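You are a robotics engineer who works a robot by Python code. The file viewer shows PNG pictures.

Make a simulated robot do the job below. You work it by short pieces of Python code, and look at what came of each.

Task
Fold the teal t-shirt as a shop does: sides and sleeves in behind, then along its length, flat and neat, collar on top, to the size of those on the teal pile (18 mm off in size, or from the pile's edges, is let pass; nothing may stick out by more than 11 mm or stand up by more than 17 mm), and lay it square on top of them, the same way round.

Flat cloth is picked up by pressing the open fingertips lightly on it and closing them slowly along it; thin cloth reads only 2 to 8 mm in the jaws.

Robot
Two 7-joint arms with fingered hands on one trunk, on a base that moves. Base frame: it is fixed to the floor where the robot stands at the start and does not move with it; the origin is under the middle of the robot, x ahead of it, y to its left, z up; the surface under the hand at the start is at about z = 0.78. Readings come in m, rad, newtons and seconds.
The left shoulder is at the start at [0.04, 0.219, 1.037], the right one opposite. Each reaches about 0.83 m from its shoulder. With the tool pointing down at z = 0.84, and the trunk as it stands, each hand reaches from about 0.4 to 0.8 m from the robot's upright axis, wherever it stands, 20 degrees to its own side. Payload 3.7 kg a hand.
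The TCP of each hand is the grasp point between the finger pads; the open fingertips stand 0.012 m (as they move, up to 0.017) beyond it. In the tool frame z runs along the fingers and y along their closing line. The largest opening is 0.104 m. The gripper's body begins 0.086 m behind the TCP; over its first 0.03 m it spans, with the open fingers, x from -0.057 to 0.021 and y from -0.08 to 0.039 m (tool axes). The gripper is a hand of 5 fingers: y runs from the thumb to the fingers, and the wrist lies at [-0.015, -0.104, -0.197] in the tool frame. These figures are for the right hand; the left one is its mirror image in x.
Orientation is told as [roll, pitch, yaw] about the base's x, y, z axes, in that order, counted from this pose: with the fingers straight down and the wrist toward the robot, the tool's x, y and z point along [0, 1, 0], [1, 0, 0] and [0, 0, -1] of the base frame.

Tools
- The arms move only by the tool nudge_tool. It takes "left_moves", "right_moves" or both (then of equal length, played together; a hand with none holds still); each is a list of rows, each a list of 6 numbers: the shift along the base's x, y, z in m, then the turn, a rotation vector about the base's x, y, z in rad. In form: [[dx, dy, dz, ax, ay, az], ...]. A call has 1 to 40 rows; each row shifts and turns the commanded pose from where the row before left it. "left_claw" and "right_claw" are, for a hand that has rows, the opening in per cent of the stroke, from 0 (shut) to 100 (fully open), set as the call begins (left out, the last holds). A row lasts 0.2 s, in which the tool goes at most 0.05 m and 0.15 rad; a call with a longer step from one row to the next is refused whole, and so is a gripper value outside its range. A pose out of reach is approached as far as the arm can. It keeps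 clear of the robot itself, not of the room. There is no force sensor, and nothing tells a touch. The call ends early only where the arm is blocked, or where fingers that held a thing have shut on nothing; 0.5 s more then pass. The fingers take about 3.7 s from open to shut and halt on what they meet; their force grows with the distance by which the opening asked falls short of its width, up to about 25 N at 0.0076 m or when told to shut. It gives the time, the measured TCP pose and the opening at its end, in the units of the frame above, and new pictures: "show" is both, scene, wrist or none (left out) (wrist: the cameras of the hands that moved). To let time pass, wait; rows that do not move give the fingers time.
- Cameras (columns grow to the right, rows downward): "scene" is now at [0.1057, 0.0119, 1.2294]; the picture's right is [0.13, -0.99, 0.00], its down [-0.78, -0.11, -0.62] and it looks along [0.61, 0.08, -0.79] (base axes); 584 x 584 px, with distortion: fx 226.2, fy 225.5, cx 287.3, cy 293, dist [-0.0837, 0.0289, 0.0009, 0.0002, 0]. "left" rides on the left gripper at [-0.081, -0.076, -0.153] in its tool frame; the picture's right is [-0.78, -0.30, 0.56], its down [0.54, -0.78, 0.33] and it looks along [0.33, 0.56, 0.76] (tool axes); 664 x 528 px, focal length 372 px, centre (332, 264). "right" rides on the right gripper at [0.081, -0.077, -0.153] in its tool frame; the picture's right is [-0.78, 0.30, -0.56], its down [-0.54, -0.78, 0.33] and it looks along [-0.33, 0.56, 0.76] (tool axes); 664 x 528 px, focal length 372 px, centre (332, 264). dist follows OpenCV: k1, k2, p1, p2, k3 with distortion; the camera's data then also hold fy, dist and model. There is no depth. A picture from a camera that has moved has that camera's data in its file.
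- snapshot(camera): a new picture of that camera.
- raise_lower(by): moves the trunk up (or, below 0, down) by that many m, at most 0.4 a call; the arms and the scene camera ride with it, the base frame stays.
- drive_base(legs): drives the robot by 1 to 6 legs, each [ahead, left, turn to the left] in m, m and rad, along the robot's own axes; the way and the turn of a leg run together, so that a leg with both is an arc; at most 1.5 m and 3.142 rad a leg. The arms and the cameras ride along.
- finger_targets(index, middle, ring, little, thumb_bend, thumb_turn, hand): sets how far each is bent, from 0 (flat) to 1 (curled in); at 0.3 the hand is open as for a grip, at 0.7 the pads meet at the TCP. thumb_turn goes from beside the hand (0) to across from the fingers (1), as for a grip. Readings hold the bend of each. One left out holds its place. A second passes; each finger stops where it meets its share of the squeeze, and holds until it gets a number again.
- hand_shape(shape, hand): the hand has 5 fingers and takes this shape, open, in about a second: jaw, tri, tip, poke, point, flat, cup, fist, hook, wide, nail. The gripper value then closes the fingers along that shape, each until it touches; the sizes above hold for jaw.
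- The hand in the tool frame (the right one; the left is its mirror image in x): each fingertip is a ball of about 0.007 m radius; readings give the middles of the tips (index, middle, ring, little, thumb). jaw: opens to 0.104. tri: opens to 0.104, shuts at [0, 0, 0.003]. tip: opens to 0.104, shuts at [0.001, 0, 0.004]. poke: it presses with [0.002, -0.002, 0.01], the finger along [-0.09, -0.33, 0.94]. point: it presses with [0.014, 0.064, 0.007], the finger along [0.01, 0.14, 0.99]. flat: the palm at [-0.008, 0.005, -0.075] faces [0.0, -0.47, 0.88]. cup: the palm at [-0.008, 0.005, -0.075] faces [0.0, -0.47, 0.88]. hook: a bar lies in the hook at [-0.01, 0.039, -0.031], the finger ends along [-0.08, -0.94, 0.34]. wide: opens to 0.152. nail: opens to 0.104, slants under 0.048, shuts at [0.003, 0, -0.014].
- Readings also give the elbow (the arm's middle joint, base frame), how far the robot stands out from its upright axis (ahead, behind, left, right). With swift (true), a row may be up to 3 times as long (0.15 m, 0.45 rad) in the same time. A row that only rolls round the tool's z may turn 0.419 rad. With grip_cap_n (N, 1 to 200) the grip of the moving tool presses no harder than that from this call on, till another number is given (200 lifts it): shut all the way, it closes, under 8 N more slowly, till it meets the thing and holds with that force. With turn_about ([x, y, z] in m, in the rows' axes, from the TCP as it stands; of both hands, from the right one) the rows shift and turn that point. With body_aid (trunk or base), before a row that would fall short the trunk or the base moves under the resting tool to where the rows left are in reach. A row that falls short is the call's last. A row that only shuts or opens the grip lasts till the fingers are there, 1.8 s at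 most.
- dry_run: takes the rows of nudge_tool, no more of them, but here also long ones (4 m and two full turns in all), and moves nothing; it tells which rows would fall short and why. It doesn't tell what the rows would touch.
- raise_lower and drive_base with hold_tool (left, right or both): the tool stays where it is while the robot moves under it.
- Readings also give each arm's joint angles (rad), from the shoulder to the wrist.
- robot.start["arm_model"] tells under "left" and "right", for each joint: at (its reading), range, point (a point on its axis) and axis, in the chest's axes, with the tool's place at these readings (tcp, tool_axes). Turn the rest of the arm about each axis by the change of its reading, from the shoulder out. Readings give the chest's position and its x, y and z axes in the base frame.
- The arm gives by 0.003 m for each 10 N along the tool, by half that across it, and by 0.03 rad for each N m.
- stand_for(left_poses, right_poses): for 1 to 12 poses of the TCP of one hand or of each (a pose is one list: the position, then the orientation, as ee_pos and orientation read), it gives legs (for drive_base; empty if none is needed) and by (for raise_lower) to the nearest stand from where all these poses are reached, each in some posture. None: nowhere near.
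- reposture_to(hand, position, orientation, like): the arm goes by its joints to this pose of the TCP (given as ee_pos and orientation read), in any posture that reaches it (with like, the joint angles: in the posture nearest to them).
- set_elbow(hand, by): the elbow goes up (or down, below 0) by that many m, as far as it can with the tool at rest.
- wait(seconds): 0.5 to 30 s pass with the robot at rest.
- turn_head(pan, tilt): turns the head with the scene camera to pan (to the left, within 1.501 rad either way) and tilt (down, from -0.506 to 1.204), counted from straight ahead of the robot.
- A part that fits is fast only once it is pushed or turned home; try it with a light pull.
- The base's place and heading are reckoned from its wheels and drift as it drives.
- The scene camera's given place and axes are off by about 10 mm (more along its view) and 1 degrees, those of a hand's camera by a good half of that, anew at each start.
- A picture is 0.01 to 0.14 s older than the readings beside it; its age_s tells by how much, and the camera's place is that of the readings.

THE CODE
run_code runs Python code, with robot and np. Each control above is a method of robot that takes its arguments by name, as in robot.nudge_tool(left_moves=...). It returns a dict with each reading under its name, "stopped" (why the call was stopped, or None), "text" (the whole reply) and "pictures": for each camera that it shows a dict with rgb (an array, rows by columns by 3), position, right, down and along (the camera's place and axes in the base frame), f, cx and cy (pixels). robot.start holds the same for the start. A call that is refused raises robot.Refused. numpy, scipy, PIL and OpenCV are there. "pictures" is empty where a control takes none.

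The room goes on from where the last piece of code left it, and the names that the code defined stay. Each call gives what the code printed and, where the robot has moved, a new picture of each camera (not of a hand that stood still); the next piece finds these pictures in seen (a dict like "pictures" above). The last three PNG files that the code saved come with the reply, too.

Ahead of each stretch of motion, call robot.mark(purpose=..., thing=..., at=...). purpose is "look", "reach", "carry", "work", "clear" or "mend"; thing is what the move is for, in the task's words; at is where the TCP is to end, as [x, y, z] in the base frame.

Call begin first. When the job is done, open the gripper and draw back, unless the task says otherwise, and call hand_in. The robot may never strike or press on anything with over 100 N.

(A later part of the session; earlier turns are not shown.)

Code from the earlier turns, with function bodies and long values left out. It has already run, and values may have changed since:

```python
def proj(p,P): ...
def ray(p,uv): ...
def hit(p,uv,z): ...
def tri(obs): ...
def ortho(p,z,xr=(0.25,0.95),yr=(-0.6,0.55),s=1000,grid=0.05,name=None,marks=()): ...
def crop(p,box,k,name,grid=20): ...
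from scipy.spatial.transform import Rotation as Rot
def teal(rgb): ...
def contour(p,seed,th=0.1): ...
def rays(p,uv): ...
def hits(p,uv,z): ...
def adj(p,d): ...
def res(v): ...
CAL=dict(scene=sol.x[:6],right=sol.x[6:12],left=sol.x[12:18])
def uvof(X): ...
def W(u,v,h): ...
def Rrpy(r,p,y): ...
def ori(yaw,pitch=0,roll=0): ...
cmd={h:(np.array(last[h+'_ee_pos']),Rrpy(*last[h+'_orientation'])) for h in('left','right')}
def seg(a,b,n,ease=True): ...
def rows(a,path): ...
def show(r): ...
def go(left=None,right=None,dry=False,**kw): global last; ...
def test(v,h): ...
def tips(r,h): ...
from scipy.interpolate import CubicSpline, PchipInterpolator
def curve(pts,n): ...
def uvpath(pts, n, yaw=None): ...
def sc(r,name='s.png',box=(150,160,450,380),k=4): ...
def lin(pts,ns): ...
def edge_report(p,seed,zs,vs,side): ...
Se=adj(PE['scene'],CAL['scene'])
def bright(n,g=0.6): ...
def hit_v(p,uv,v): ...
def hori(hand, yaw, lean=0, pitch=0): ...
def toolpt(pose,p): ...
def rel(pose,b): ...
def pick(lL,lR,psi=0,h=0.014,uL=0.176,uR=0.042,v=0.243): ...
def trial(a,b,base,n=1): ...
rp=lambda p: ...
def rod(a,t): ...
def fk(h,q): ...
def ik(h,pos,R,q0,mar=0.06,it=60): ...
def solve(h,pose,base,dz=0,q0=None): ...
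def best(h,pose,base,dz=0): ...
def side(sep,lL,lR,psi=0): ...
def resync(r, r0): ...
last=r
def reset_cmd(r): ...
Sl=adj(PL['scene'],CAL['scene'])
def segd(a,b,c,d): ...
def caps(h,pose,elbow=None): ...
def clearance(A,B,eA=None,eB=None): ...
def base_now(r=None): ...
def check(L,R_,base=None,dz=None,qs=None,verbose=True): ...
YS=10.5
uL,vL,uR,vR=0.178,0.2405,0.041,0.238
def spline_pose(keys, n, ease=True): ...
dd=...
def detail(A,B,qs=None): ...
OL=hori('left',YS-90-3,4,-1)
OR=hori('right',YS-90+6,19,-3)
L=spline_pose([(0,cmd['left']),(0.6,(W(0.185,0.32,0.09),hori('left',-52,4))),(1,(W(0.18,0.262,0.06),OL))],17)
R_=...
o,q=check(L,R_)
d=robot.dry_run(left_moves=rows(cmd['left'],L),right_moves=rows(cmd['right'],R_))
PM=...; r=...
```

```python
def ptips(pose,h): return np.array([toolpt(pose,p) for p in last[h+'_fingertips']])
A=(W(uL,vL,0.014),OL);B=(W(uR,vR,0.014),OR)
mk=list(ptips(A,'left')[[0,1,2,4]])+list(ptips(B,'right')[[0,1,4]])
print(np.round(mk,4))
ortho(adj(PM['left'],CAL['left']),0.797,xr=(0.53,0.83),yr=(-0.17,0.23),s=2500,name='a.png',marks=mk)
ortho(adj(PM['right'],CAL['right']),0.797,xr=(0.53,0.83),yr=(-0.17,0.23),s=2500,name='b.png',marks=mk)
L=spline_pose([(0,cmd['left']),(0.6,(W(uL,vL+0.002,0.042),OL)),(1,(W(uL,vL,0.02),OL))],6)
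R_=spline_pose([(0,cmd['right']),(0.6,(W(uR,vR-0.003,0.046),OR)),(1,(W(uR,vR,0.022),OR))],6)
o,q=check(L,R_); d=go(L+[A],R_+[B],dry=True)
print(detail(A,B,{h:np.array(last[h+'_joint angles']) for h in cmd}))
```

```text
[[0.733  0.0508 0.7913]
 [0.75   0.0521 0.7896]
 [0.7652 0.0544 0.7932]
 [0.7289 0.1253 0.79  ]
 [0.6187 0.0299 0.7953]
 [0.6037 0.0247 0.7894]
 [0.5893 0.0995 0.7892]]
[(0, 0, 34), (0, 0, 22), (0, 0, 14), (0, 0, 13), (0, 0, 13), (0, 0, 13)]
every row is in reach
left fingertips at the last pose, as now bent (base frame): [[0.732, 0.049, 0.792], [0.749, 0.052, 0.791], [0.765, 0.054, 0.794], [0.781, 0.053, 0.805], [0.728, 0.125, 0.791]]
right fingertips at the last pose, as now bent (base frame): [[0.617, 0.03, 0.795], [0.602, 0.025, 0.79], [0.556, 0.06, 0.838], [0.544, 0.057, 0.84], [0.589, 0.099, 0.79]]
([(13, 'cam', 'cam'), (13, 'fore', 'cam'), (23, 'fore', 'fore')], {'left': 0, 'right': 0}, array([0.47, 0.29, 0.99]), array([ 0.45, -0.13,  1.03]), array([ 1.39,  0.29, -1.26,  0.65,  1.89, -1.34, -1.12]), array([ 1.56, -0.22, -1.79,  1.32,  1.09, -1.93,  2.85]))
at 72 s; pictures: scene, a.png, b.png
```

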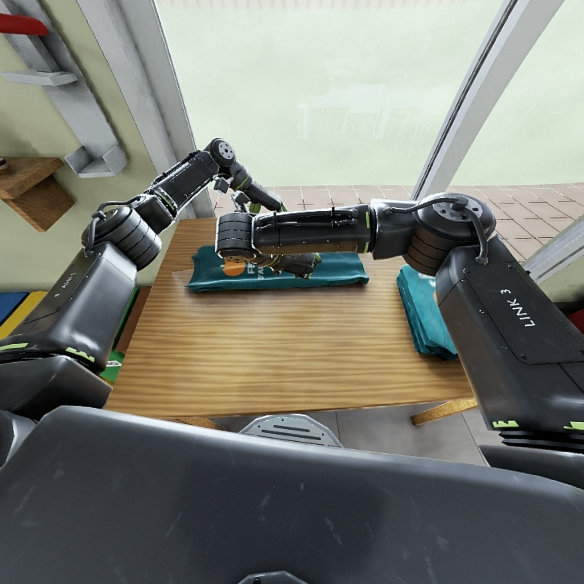

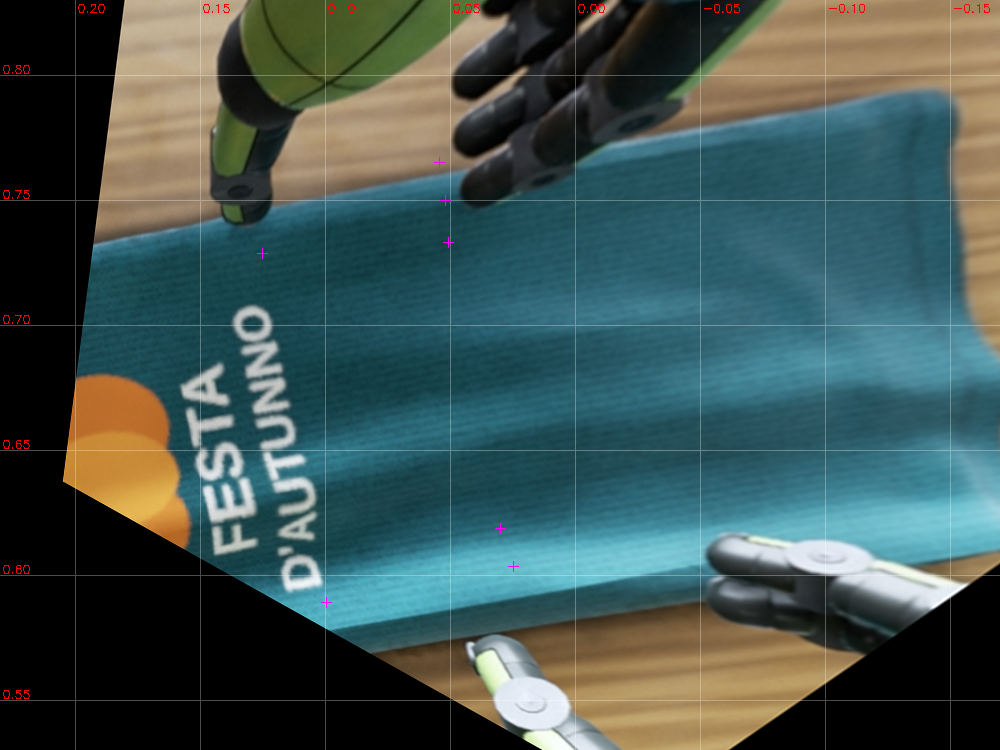

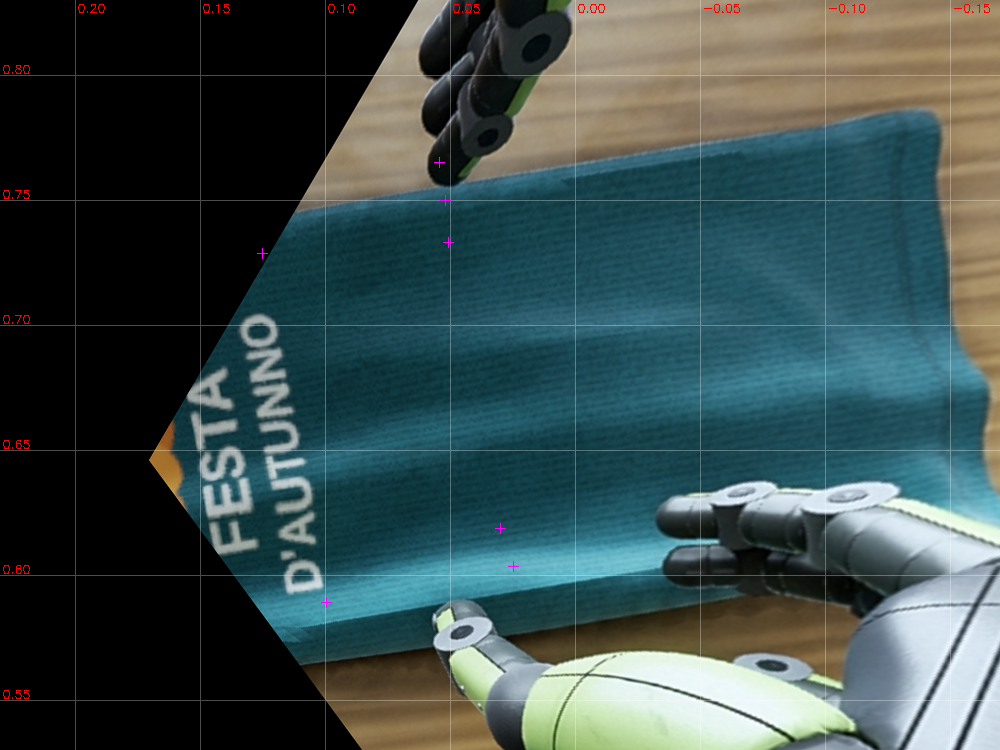

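```python
uL=0.176
L=spline_pose([(0,cmd['left']),(0.55,(W(uL,vL+0.002,0.042),OL)),(1,(W(uL,vL,0.0135),OL))],8)
R_=spline_pose([(0,cmd['right']),(0.55,(W(uR-0.002,vR-0.003,0.046),OR)),(1,(W(uR-0.002,vR,0.0165),OR))],8)
r=go(L,R_,show='both')
print(r['left_elbow'],r['right_elbow'],r['left_joint angles'],r['right_joint angles'])
print('clear',clearance(cmd['left'],cmd['right'],np.array(r['left_elbow']),np.array(r['right_elbow'])))
print(tips(r,'left')[:,2].round(4),tips(r,'right')[:,2].round(4)); sc(r,box=(130,110,380,310),k=5)
```

```text
t 73.8 stopped None
left [0.7317 0.0867 0.7956] err mm [-0.7 -0.8  2.1] rot [-0.004  0.002 -0.001] gap 0.0596 bend [0.47, 0.47, 0.47, 0.47, 0.48, 1.0]
right [0.5961 0.0623 0.7984] err mm [-1.5 -0.4  1.9] rot [-0.001 -0.004 -0.003] gap 0.06 bend [0.47, 0.47, 0.95, 0.96, 0.47, 1.0]
[0.4659, 0.29, 0.9859] [0.4519, -0.1399, 1.0189] [1.401, 0.307, -1.258, 0.691, 1.885, -1.34, -1.091] [1.539, -0.211, -1.723, 1.344, 1.045, -1.99, 2.838]
clear 0.013729085357914662
[0.793  0.7913 0.7949 0.8049 0.7914] [0.7998 0.7938 0.8421 0.8429 0.7936]
at 74 s; pictures: scene, right, left, s.png
```

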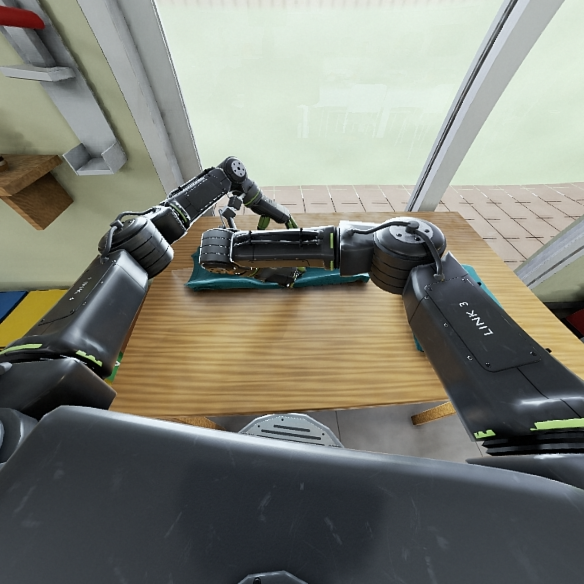

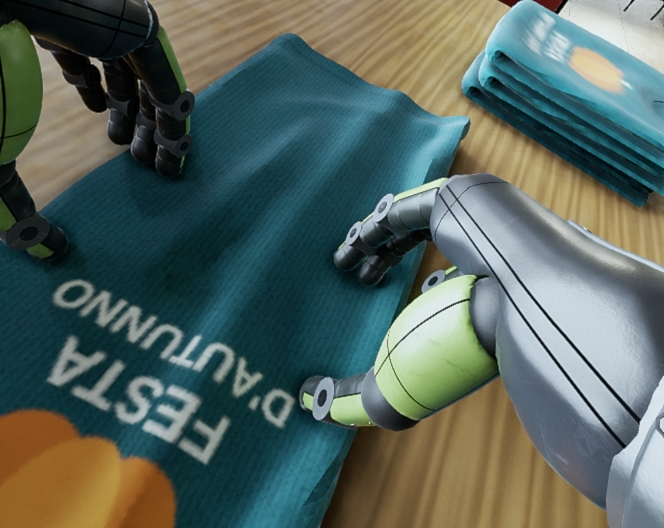

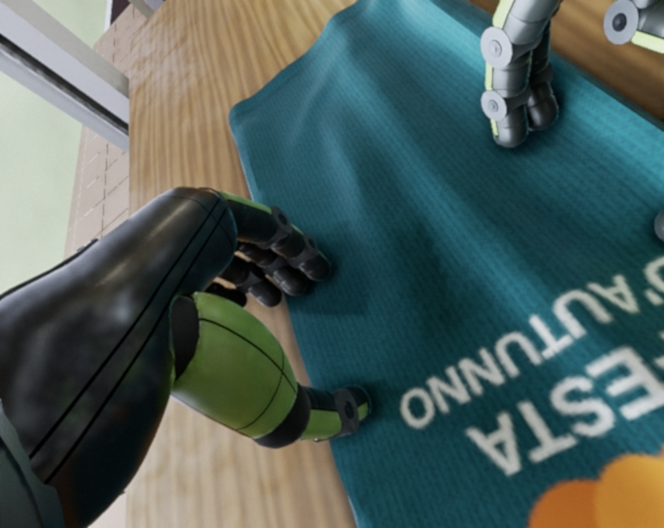

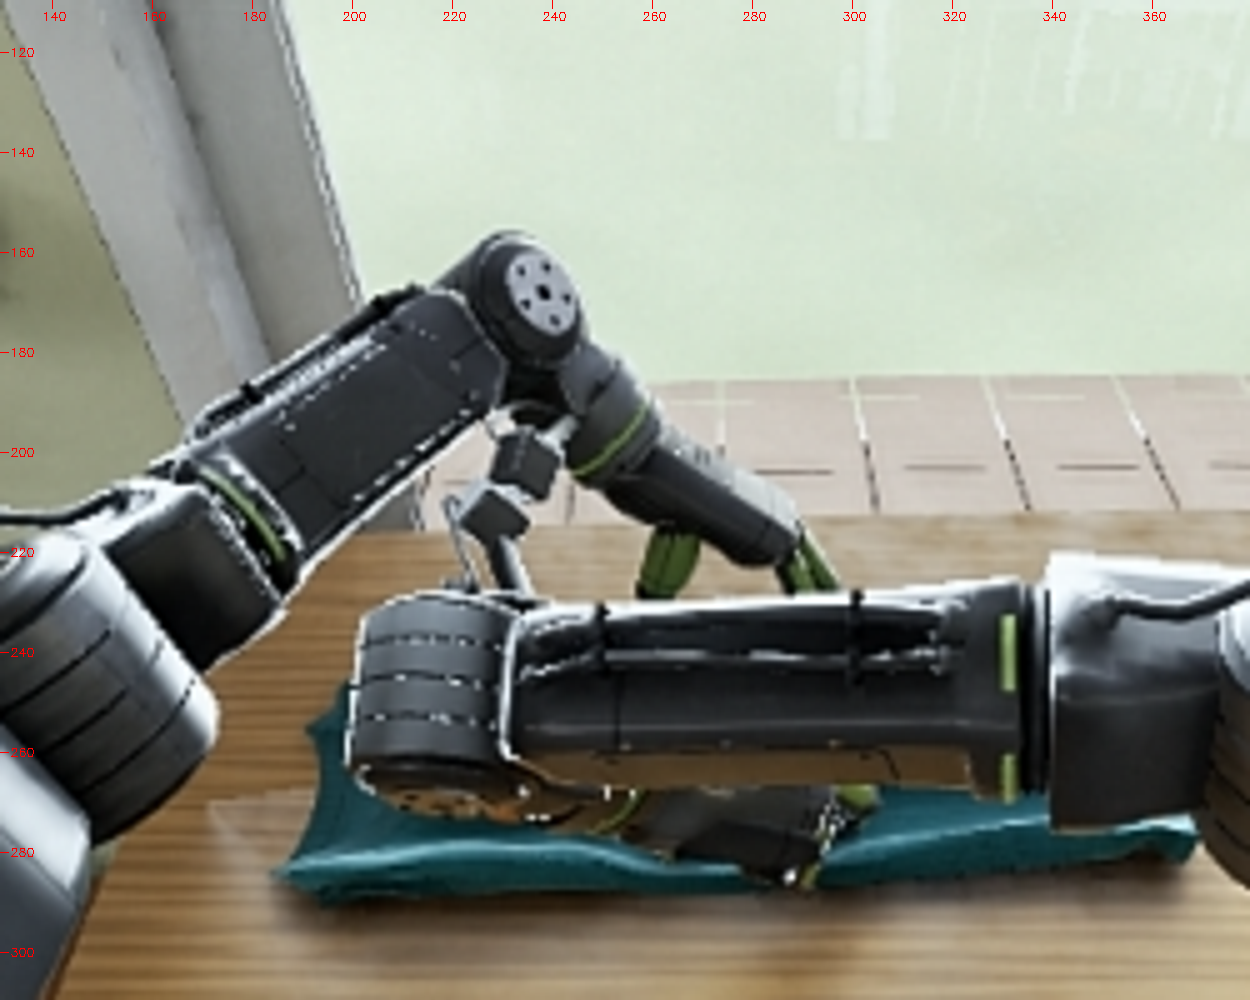

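```python
uR=uR-0.002
go([(W(uL,vL,0.012),OL)],[(W(uR,vR,0.015),OR)])
r=go([cmd['left']]*4,[cmd['right']]*4,left_claw=0,right_claw=0,show='both')
print(r['left_fingertips'],r['right_fingertips'])
```

```text
t 74.5 stopped None
left [0.7319 0.087  0.7948] err mm [-0.5 -0.5  2.8] rot [-0.004  0.002 -0.001] gap 0.0596 bend [0.47, 0.47, 0.47, 0.47, 0.48, 1.0]
right [0.5956 0.0627 0.7977] err mm [-2.   0.   2.7] rot [ 0.001 -0.003 -0.003] gap 0.0596 bend [0.47, 0.47, 0.95, 0.96, 0.47, 0.99]
t 78.4 stopped None
left [0.7318 0.0875 0.7956] err mm [-0.6 -0.   3.6] rot [-0.004  0.002 -0.001] gap 0.0 bend [0.7, 0.71, 0.72, 0.72, 0.65, 1.0]
right [0.597  0.0623 0.7981] err mm [-0.6 -0.4  3.1] rot [-0.002 -0.007 -0.004] gap 0.0 bend [0.7, 0.7, 1.0, 1.0, 0.68, 1.0]
[[-0.0054, 0.0011, 0.0047], [0.0055, 0.0033, 0.0036], [0.0264, -0.0004, 0.0008], [0.0428, 0.0022, -0.012], [-0.0012, -0.0161, 0.0042]] [[0.0095, 0.0014, 0.0044], [-0.0089, 0.0073, 0.0039], [-0.0254, -0.0062, -0.0647], [-0.0365, -0.006, -0.0713], [0.0007, -0.0143, 0.004]]
at 79 s; pictures: scene, right, left
```

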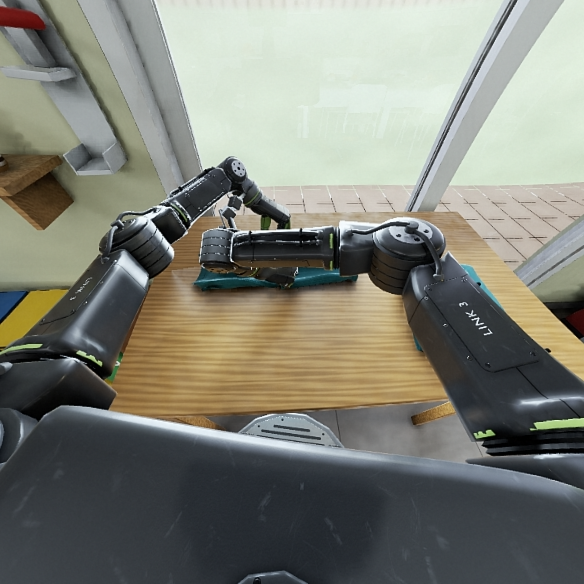

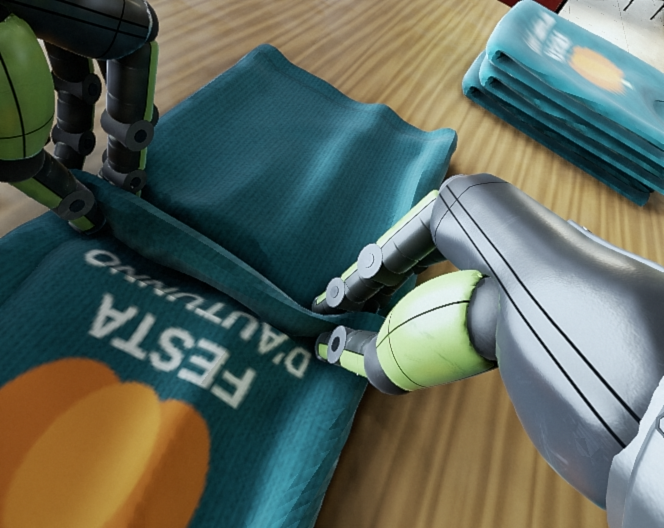

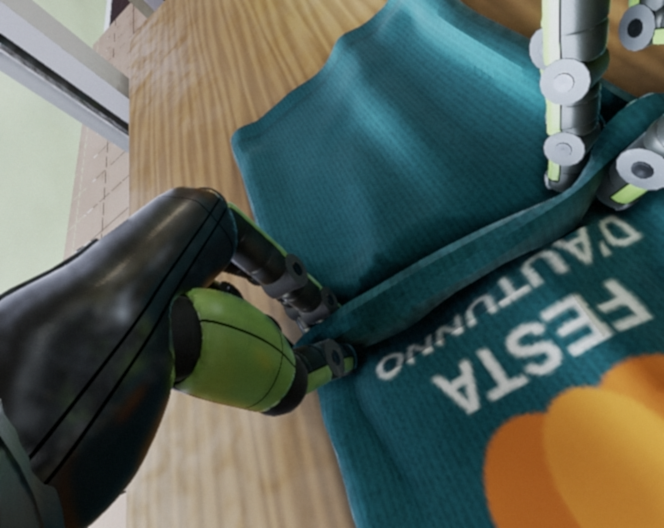

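```python
G0p=(cmd['left'][0]+cmd['right'][0])/2; G0R=Rot.from_euler('z',YS-90,degrees=True)
GR={h:(G0R.inv().apply(cmd[h][0]-G0p),G0R.inv()*cmd[h][1]) for h in cmd}
print({h:GR[h][0].round(4) for h in GR})
def both(pos,yaw,pitch=0,spread=0.003):
    R=Rot.from_euler('z',yaw,degrees=True)*Rot.from_euler('y',pitch,degrees=True); o=[]
    for h,s in(('left',1),('right',-1)):
        o.append((np.array(pos)+R.apply(GR[h][0]+np.array([0,s*spread/2,0])),R*GR[h][1]))
    return o
keys=[((0.355,-0.36,1.03),4,8),((0.48,-0.352,1.005),4,18),((0.56,-0.347,0.95),4,30),((0.64,-0.342,0.875),4,40),((0.67,-0.34,0.92),4,40)]
q00={h:np.array(robot.start[h+'_joint angles']) for h in cmd}
for dz in(0.08,0.18):
  for bx in(0.03,0.07,0.11,0.15):
    for by,hd in((-0.33,4),(-0.25,-8)):
        PP=[both(*k) for k in keys]
        o,q=check([p[0] for p in PP],[p[1] for p in PP],base=(bx,by,hd),dz=dz,qs=q00,verbose=False)
        print(dz,bx,by,hd,o)
```

```text
{'left': array([ 0.0001,  0.0685, -0.0015]), 'right': array([-0.0001, -0.0685,  0.0015])}
0.08 0.03 -0.33 4 [(0, 12, 16), (0, 0, 16), (0, 0, 16), (18, 0, 16), (40, 17, 16)]
0.08 0.03 -0.25 -8 [(0, 0, 16), (0, 0, 16), (0, 0, 16), (0, 29, 16), (20, 50, 16)]
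0.08 0.07 -0.33 4 [(0, 38, 16), (0, 0, 16), (0, 0, 16), (0, 0, 16), (11, 0, 16)]
0.08 0.07 -0.25 -8 [(0, 5, 16), (0, 0, 16), (0, 0, 16), (0, 0, 16), (0, 20, 16)]
0.08 0.11 -0.33 4 [(7, 63, 16), (0, 0, 16), (0, 0, 16), (0, 0, 16), (0, 0, 16)]
0.08 0.11 -0.25 -8 [(0, 31, 16), (0, 0, 16), (0, 0, 16), (0, 0, 16), (0, 0, 16)]
0.08 0.15 -0.33 4 [(22, 86, 16), (0, 0, 16), (0, 0, 16), (0, 0, 16), (0, 0, 16)]
0.08 0.15 -0.25 -8 [(0, 56, 16), (0, 0, 16), (0, 0, 16), (0, 0, 16), (0, 0, 16)]
0.18 0.03 -0.33 4 [(0, 32, 16), (0, 0, 16), (0, 0, 16), (27, 6, 16), (43, 22, 16)]
0.18 0.03 -0.25 -8 [(0, 0, 16), (0, 0, 16), (0, 0, 16), (9, 39, 16), (24, 55, 16)]
0.18 0.07 -0.33 4 [(9, 61, 16), (0, 0, 16), (0, 0, 16), (0, 0, 16), (14, 0, 16)]
0.18 0.07 -0.25 -8 [(0, 23, 16), (0, 0, 16), (0, 0, 16), (0, 10, 16), (0, 25, 16)]
0.18 0.11 -0.33 4 [(30, 91, 16), (0, 0, 16), (0, 0, 16), (0, 0, 16), (0, 0, 16)]
0.18 0.11 -0.25 -8 [(3, 51, 16), (0, 0, 16), (0, 0, 16), (0, 0, 16), (0, 0, 16)]
0.18 0.15 -0.33 4 [(48, 120, 16), (0, 1, 16), (0, 0, 16), (0, 0, 16), (0, 0, 16)]
0.18 0.15 -0.25 -8 [(12, 79, 16), (0, 0, 16), (0, 0, 16), (0, 0, 16), (0, 0, 16)]
at 79 s; pictures: none, as the robot has not moved
```

```python
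def gpath(keys,n,ease=True,spread=0.003):
    K=np.array([np.r_[k[0],k[1],k[2]] for k in keys],float)
    d=np.r_[0,np.cumsum(np.linalg.norm(np.diff(K[:,:3],axis=0),axis=1)+0.002*np.abs(np.diff(K[:,3]))+0.001*np.abs(np.diff(K[:,4]))+1e-6)]
    t=np.arange(1,n+1)/n
    if ease: t=0.5*t+0.5*(3*t*t-2*t**3)
    X=PchipInterpolator(d,K)(t*d[-1]); PP=[both(x[:3],x[3],x[4],spread) for x in X]
    return [p[0] for p in PP],[p[1] for p in PP]
def dry(L,R_):
    r=robot.dry_run(left_moves=rows(cmd['left'],L),right_moves=rows(cmd['right'],R_))
    t=' | '.join(l[:220] for l in r['text'].split('\n') if 'fingertips' not in l); return t
y0=YS-90
for dh in(0.08,0.12,0.16,0.2):
    L,R_=gpath([(G0p,y0,0),(G0p+[0,0,dh],y0,0)],8); print(dh,dry(L,R_)); check(L,R_)
keys=[((0.355,-0.36,1.03),4,25),((0.48,-0.352,1.005),4,28),((0.56,-0.347,0.95),4,33),((0.64,-0.342,0.875),4,38),((0.66,-0.34,0.91),4,35)]
for dz in(0.10,0.14,0.18):
  for bx in(0.06,0.08,0.10):
    for by,hd in((-0.30,0),(-0.27,-5)):
        PP=[both(*k) for k in keys]
        o,q=check([p[0] for p in PP],[p[1] for p in PP],base=(bx,by,hd),dz=dz,qs=q00,verbose=False)
        print(dz,bx,by,hd,[x[:2] for x in o])
```

```text
0.08 every row is in reach
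[(0, 0, 14), (0, 0, 14), (0, 0, 14), (0, 0, 14), (0, 0, 14), (0, 0, 14), (0, 0, 14), (0, 0, 13)]
0.12 every row is in reach
[(0, 0, 14), (0, 0, 14), (0, 0, 14), (0, 0, 14), (0, 0, 14), (0, 0, 13), (0, 0, 12), (0, 0, 11)]
0.16 every row is in reach
[(0, 0, 14), (0, 0, 14), (0, 0, 14), (0, 0, 13), (0, 0, 12), (0, 0, 11), (0, 0, 8), (0, 0, 6)]
0.2 every row is in reach
[(0, 0, 14), (0, 0, 14), (0, 0, 14), (0, 0, 13), (0, 0, 10), (0, 0, 7), (0, 0, 1), (1, 0, -1)]
0.1 0.06 -0.3 0 [(0, 0), (0, 0), (0, 0), (0, 0), (0, 0)]
0.1 0.06 -0.27 -5 [(0, 0), (0, 0), (0, 0), (0, 0), (0, 0)]
0.1 0.08 -0.3 0 [(0, 0), (0, 0), (0, 0), (0, 0), (0, 0)]
0.1 0.08 -0.27 -5 [(0, 0), (0, 0), (0, 0), (0, 0), (0, 0)]
0.1 0.1 -0.3 0 [(0, 12), (0, 0), (0, 0), (0, 0), (0, 0)]
0.1 0.1 -0.27 -5 [(0, 0), (0, 0), (0, 0), (0, 0), (0, 0)]
0.14 0.06 -0.3 0 [(0, 0), (0, 0), (0, 0), (0, 0), (0, 0)]
0.14 0.06 -0.27 -5 [(0, 0), (0, 0), (0, 0), (0, 0), (0, 0)]
0.14 0.08 -0.3 0 [(0, 8), (0, 0), (0, 0), (0, 0), (0, 0)]
0.14 0.08 -0.27 -5 [(0, 0), (0, 0), (0, 0), (0, 0), (0, 0)]
0.14 0.1 -0.3 0 [(0, 23), (0, 0), (0, 0), (0, 0), (0, 0)]
0.14 0.1 -0.27 -5 [(0, 8), (0, 0), (0, 0), (0, 0), (0, 0)]
0.18 0.06 -0.3 0 [(0, 0), (0, 0), (0, 0), (0, 0), (0, 0)]
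0.18 0.06 -0.27 -5 [(0, 0), (0, 0), (0, 0), (0, 3), (0, 4)]
0.18 0.08 -0.3 0 [(0, 13), (0, 0), (0, 0), (0, 0), (0, 0)]
0.18 0.08 -0.27 -5 [(0, 0), (0, 0), (0, 0), (0, 0), (0, 0)]
0.18 0.1 -0.3 0 [(0, 28), (0, 0), (0, 0), (0, 0), (0, 0)]
0.18 0.1 -0.27 -5 [(0, 12), (0, 0), (0, 0), (0, 0), (0, 0)]
at 79 s; pictures: scene
```

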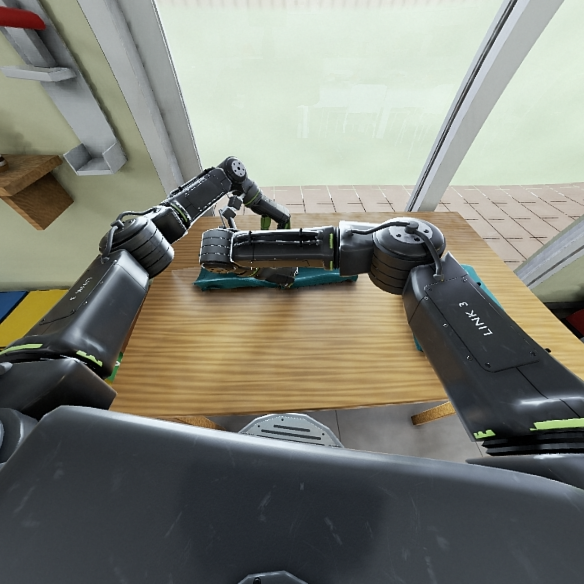

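```python
robot.mark(purpose='work',thing='teal t-shirt',at=list(cmd['right'][0]+[0,0,0.26]))
L,R_=gpath([(G0p,y0,0),(G0p+[0,0,0.11],y0,0)],9)
r=go(L,R_,show='both'); Gp=G0p+[0,0,0.11]
print(r['left_elbow'],r['right_elbow'],'clear',clearance(cmd['left'],cmd['right'],np.array(r['left_elbow']),np.array(r['right_elbow'])))
sc(r,box=(170,150,390,310),k=5); bright('s.png',0.7)
```

```text
t 81.8 stopped None
left [0.7326 0.0871 0.9026] err mm [-1.2 -0.7  0.6] rot [-0.004  0.003 -0.001] gap 0.0 bend [0.7, 0.71, 0.72, 0.72, 0.65, 1.0]
right [0.5947 0.0624 0.9059] err mm [-1.4 -0.   0.9] rot [-0.001 -0.004 -0.001] gap 0.0 bend [0.7, 0.7, 1.0, 1.0, 0.68, 1.0]
[0.47, 0.2851, 1.041] [0.444, -0.1419, 1.105] clear 0.014625123111930028
at 82 s; pictures: scene, right, left, s.png
```

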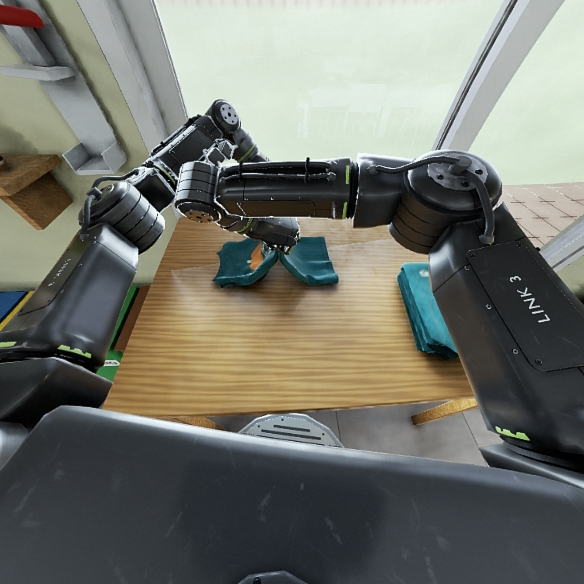

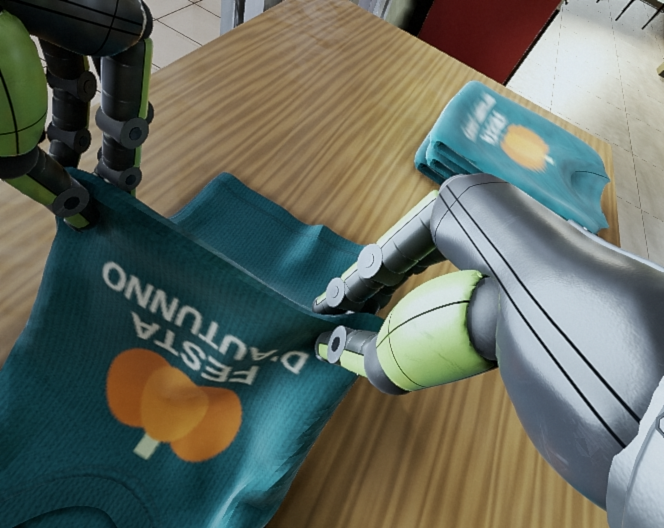

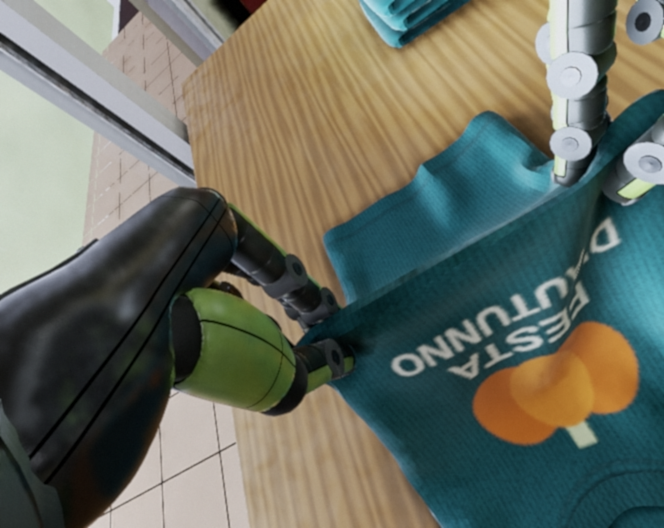

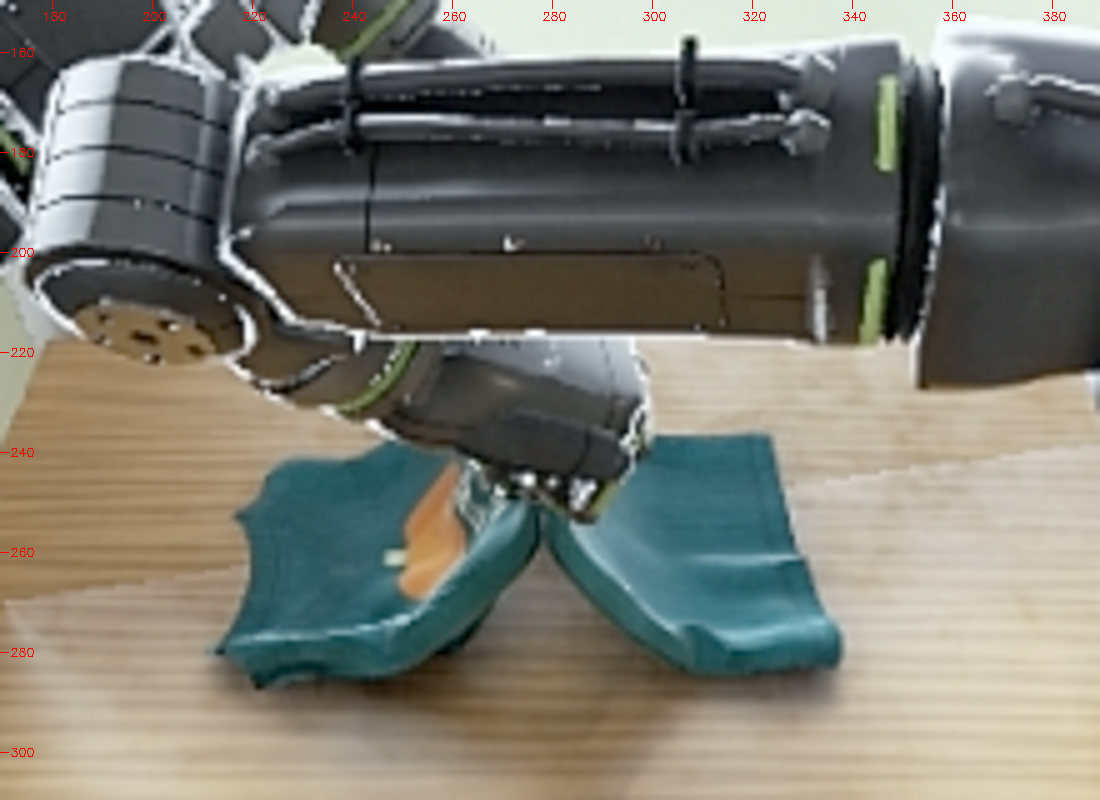

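```python
r0=last; r=robot.raise_lower(by=0.15); last=r
dzm=r['chest position'][2]-r0['chest position'][2]
for h in cmd: cmd[h]=(cmd[h][0]+[0,0,dzm],cmd[h][1])
Gp=Gp+[0,0,dzm]; show(r); print(dzm,r['chest position'])
def snap(c): return robot.snapshot(camera=c)['pictures'][c]
s_=snap('scene'); crop(s_,(190,190,380,340),6,'s.png'); bright('s.png',0.7)
```

```text
t 87.5 stopped None
left [0.7332 0.0871 1.0515] err mm [-0.6 -0.7 -0.7] rot [-0.004  0.003 -0.   ] gap 0.0 bend [0.7, 0.71, 0.72, 0.72, 0.65, 1.0]
right [0.5949 0.0619 1.0546] err mm [-1.2 -0.5 -0.6] rot [-0.001 -0.003 -0.001] gap 0.0 bend [0.7, 0.7, 1.0, 1.0, 0.68, 1.0]
0.1501999999999999 [0.1153, 0.007, 1.1804]
at 88 s; pictures: scene, right, left, s.png
```

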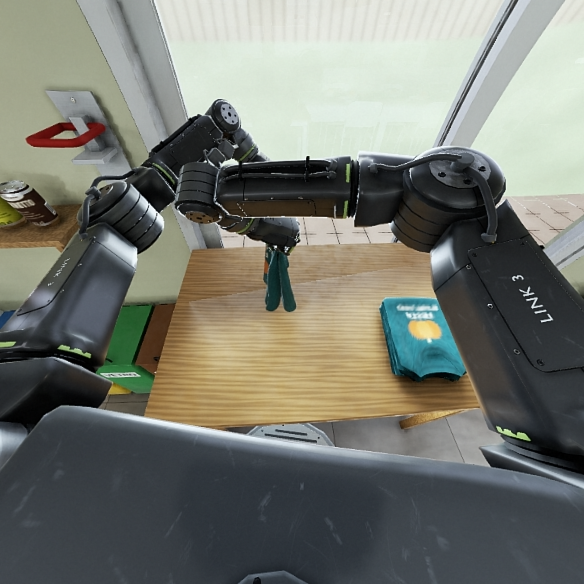

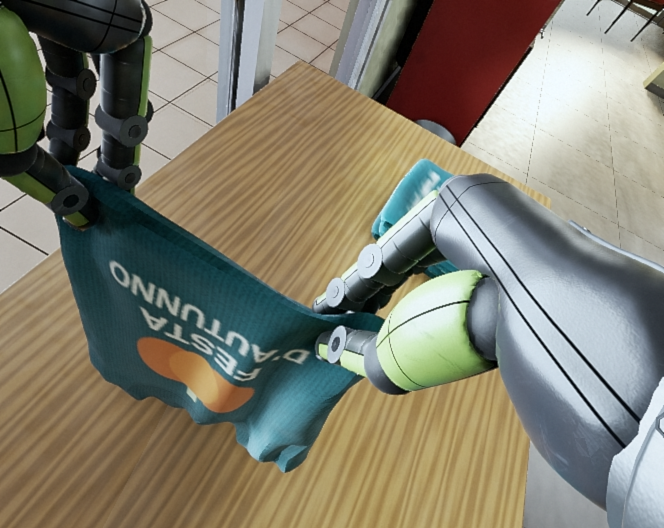

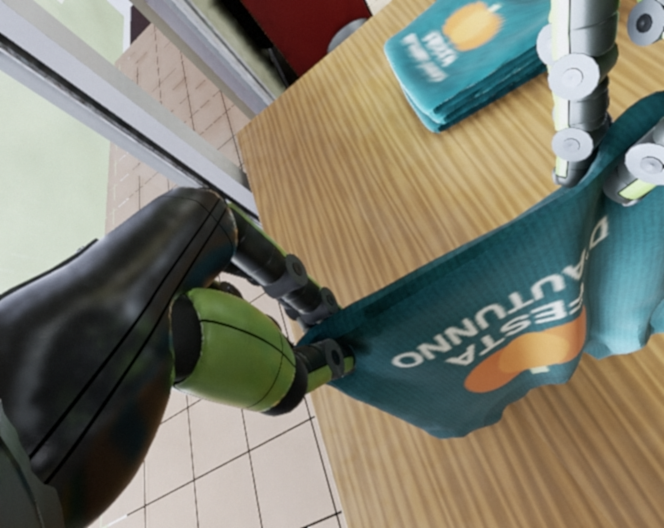

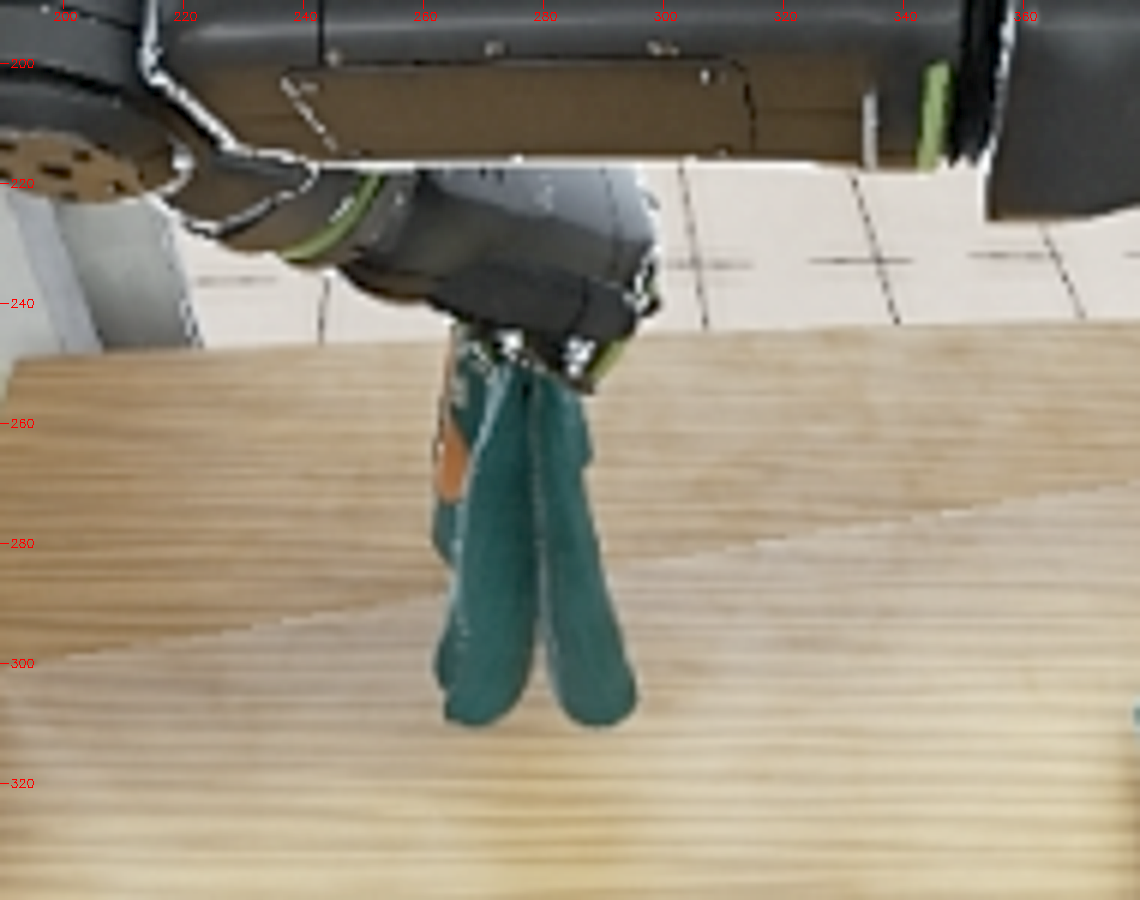

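```python
PN=dict(seen)
Sn=adj(PN['scene'],CAL['scene'])
ortho(Sn,0.838,xr=(0.36,0.72),yr=(-0.52,-0.18),s=2200,name='a.png')
ortho(Sl,0.838,xr=(0.36,0.72),yr=(-0.52,-0.18),s=2200,name='b.png')
ortho(Se,0.838,xr=(0.36,0.72),yr=(-0.52,-0.18),s=2200,name='c.png')
L,R_=gpath([(Gp,y0,0),((0.61,0.03,1.06),-48,0),((0.53,-0.03,1.07),-15,6),((0.45,-0.07,1.075),5,18)],20)
print(dry(L,R_)); check(L,R_);
```

```text
every row is in reach
[(0, 0, 16), (0, 0, 16), (0, 0, 16), (0, 0, 16), (0, 0, 16), (0, 0, 16), (0, 0, 16), (0, 0, 16), (0, 0, 16), (0, 0, 16), (0, 0, 16), (0, 0, 16), (0, 0, 16), (0, 0, 16), (0, 0, 16), (0, 0, 16), (0, 0, 16), (0, 0, 16), (0, 0, 16), (0, 0, 16)]
at 90 s; pictures: scene, a.png, b.png, c.png
```

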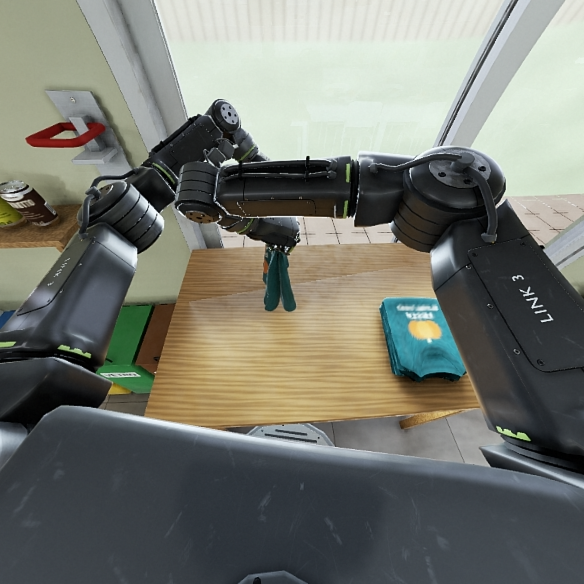

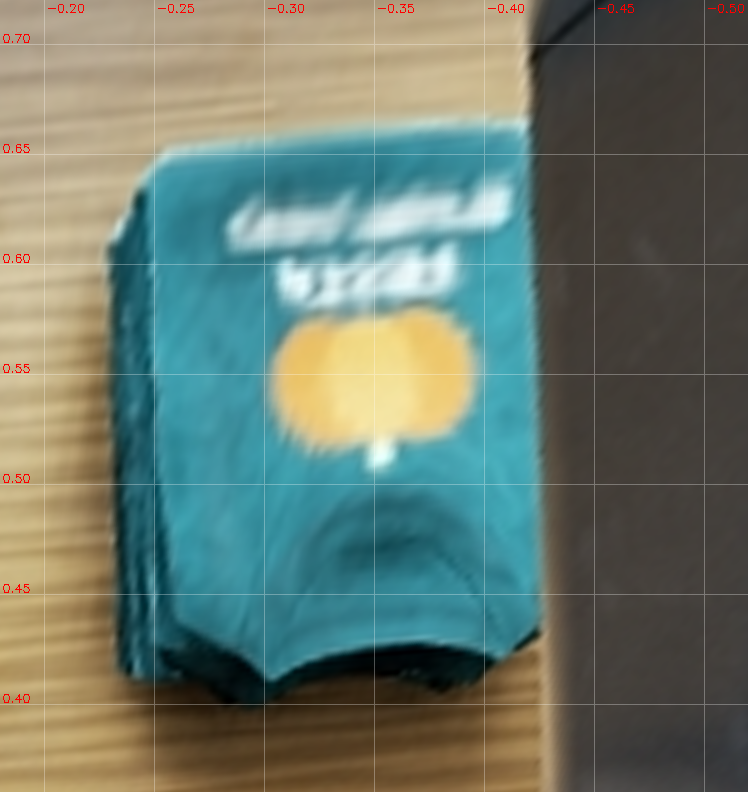

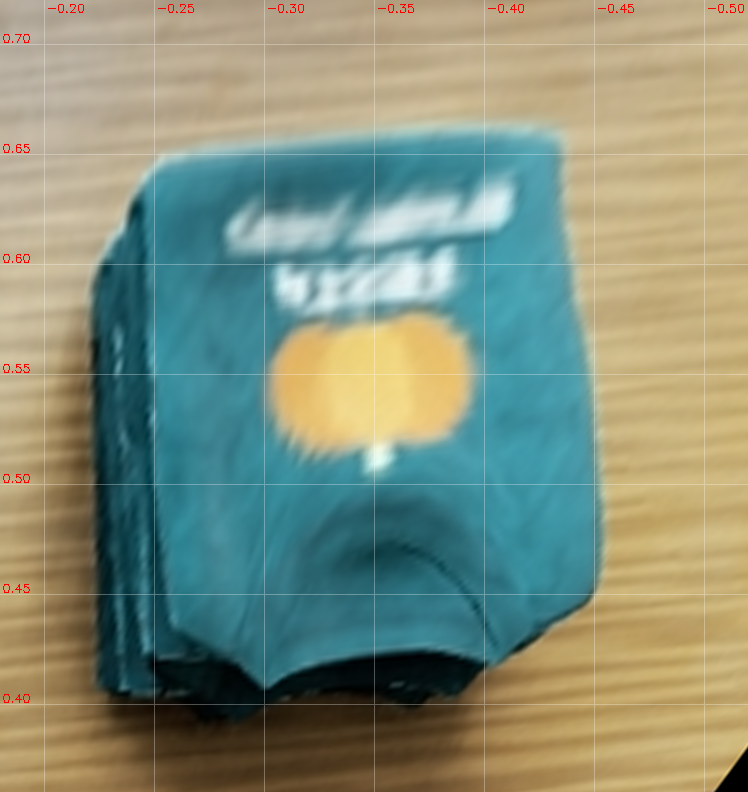

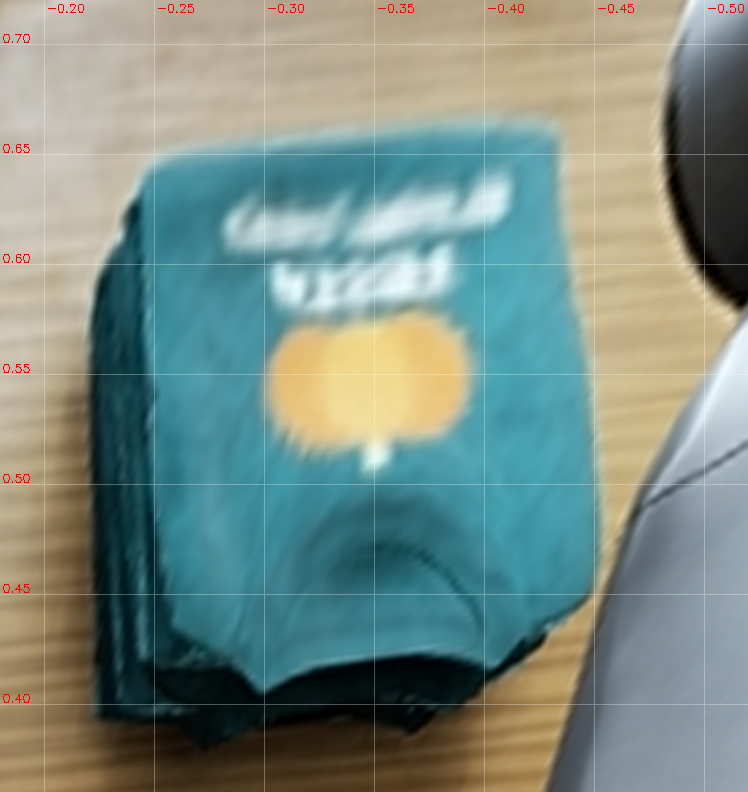

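```python
Gk=((0.415,-0.07,1.09),5,25)
L,R_=gpath([(Gp,y0,0),((0.61,0.03,1.065),-50,0),((0.52,-0.03,1.08),-16,8),Gk],22)
t=dry(L,R_); print(t); o,q=check(L,R_)
if 'every row' in t:
    robot.mark(purpose='carry',thing='teal t-shirt',at=[0.64,-0.41,0.875])
    r=go(L,R_,show='both'); print(r['left_joint angles'],r['right_joint angles'],r['left_elbow'],r['right_elbow'],r['stands out'])
```

```text
every row is in reach
[(0, 0, 16), (0, 0, 16), (0, 0, 16), (0, 0, 16), (0, 0, 16), (0, 0, 16), (0, 0, 16), (0, 0, 16), (0, 0, 16), (0, 0, 16), (0, 0, 16), (0, 0, 16), (0, 0, 16), (0, 0, 16), (0, 0, 16), (0, 0, 16), (0, 0, 16), (0, 0, 16), (0, 0, 16), (0, 0, 16), (0, 0, 16), (0, 0, 16)]
t 95.5 stopped None
left [ 4.0740e-01 -1.0000e-03  1.0893e+00] err mm [-0.9 -0.7  0.7] rot [ 0.    -0.001 -0.005] gap 0.0 bend [0.71, 0.7, 0.72, 0.72, 0.66, 1.0]
right [ 0.4198 -0.1405  1.0918] err mm [-1.9 -0.8  0.4] rot [0.002 0.001 0.001] gap 0.0 bend [0.7, 0.72, 1.0, 1.0, 0.68, 1.0]
[1.861, 0.396, -1.365, 2.155, 1.726, -1.67, 1.892] [1.997, 1.098, -1.587, 2.3, 1.883, -1.293, 1.187] [0.4479, 0.318, 1.2721] [0.282, -0.493, 1.2488] [0.4, 0.33, 0.38, 0.55]
at 96 s; pictures: scene, right, left
```

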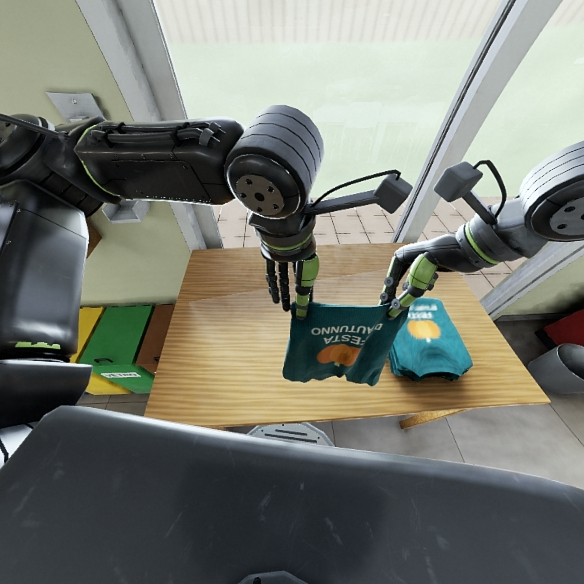

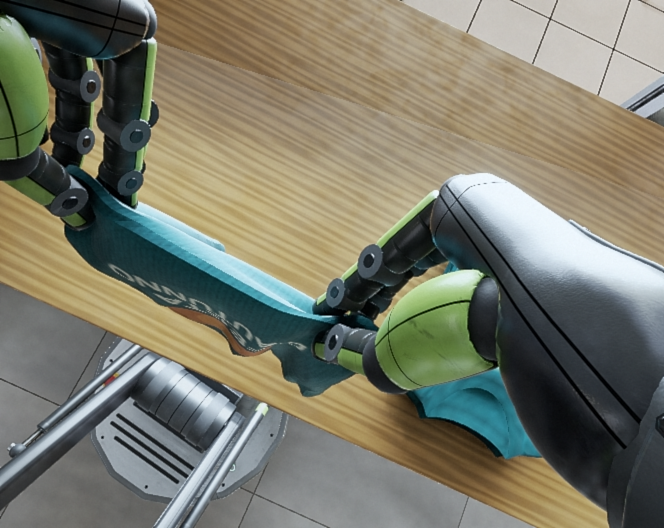

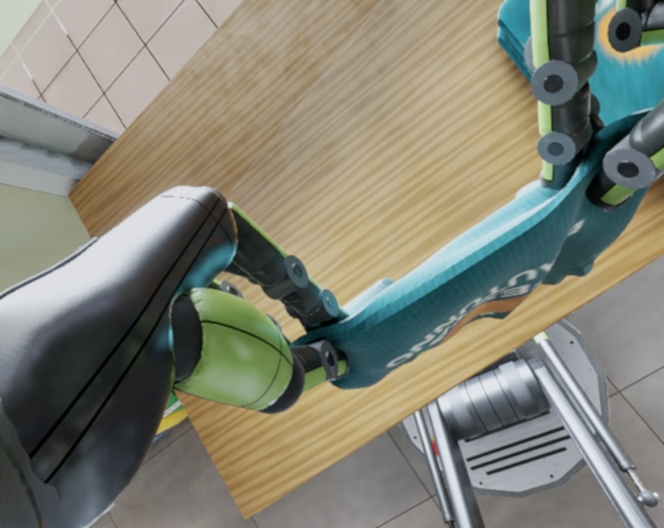

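```python
PO=r['pictures']
r=robot.drive_base(legs=[[-0.032,-0.284,-0.018]]); last=r; print(r['stopped'],r['robot x, y, heading'],r['chest position'],r['left_ee_pos'],r['right_ee_pos'],r['left_orientation'])
PP_=r['pictures']; crop(PP_['scene'],(260,270,430,420),7,'s.png',10); bright('s.png',0.75)
crop(PO['scene'],(260,270,480,420),6,'a.png',10); bright('a.png',0.75)
```

```text
None [0.0705, -0.2762, -0.048] [0.0704, -0.2759, 1.1812] [0.3646, -0.2862, 1.0894] [0.375, -0.4256, 1.0917] [-0.092, 0.417, 0.011]
at 100 s; pictures: scene, right, left, s.png, a.png
```

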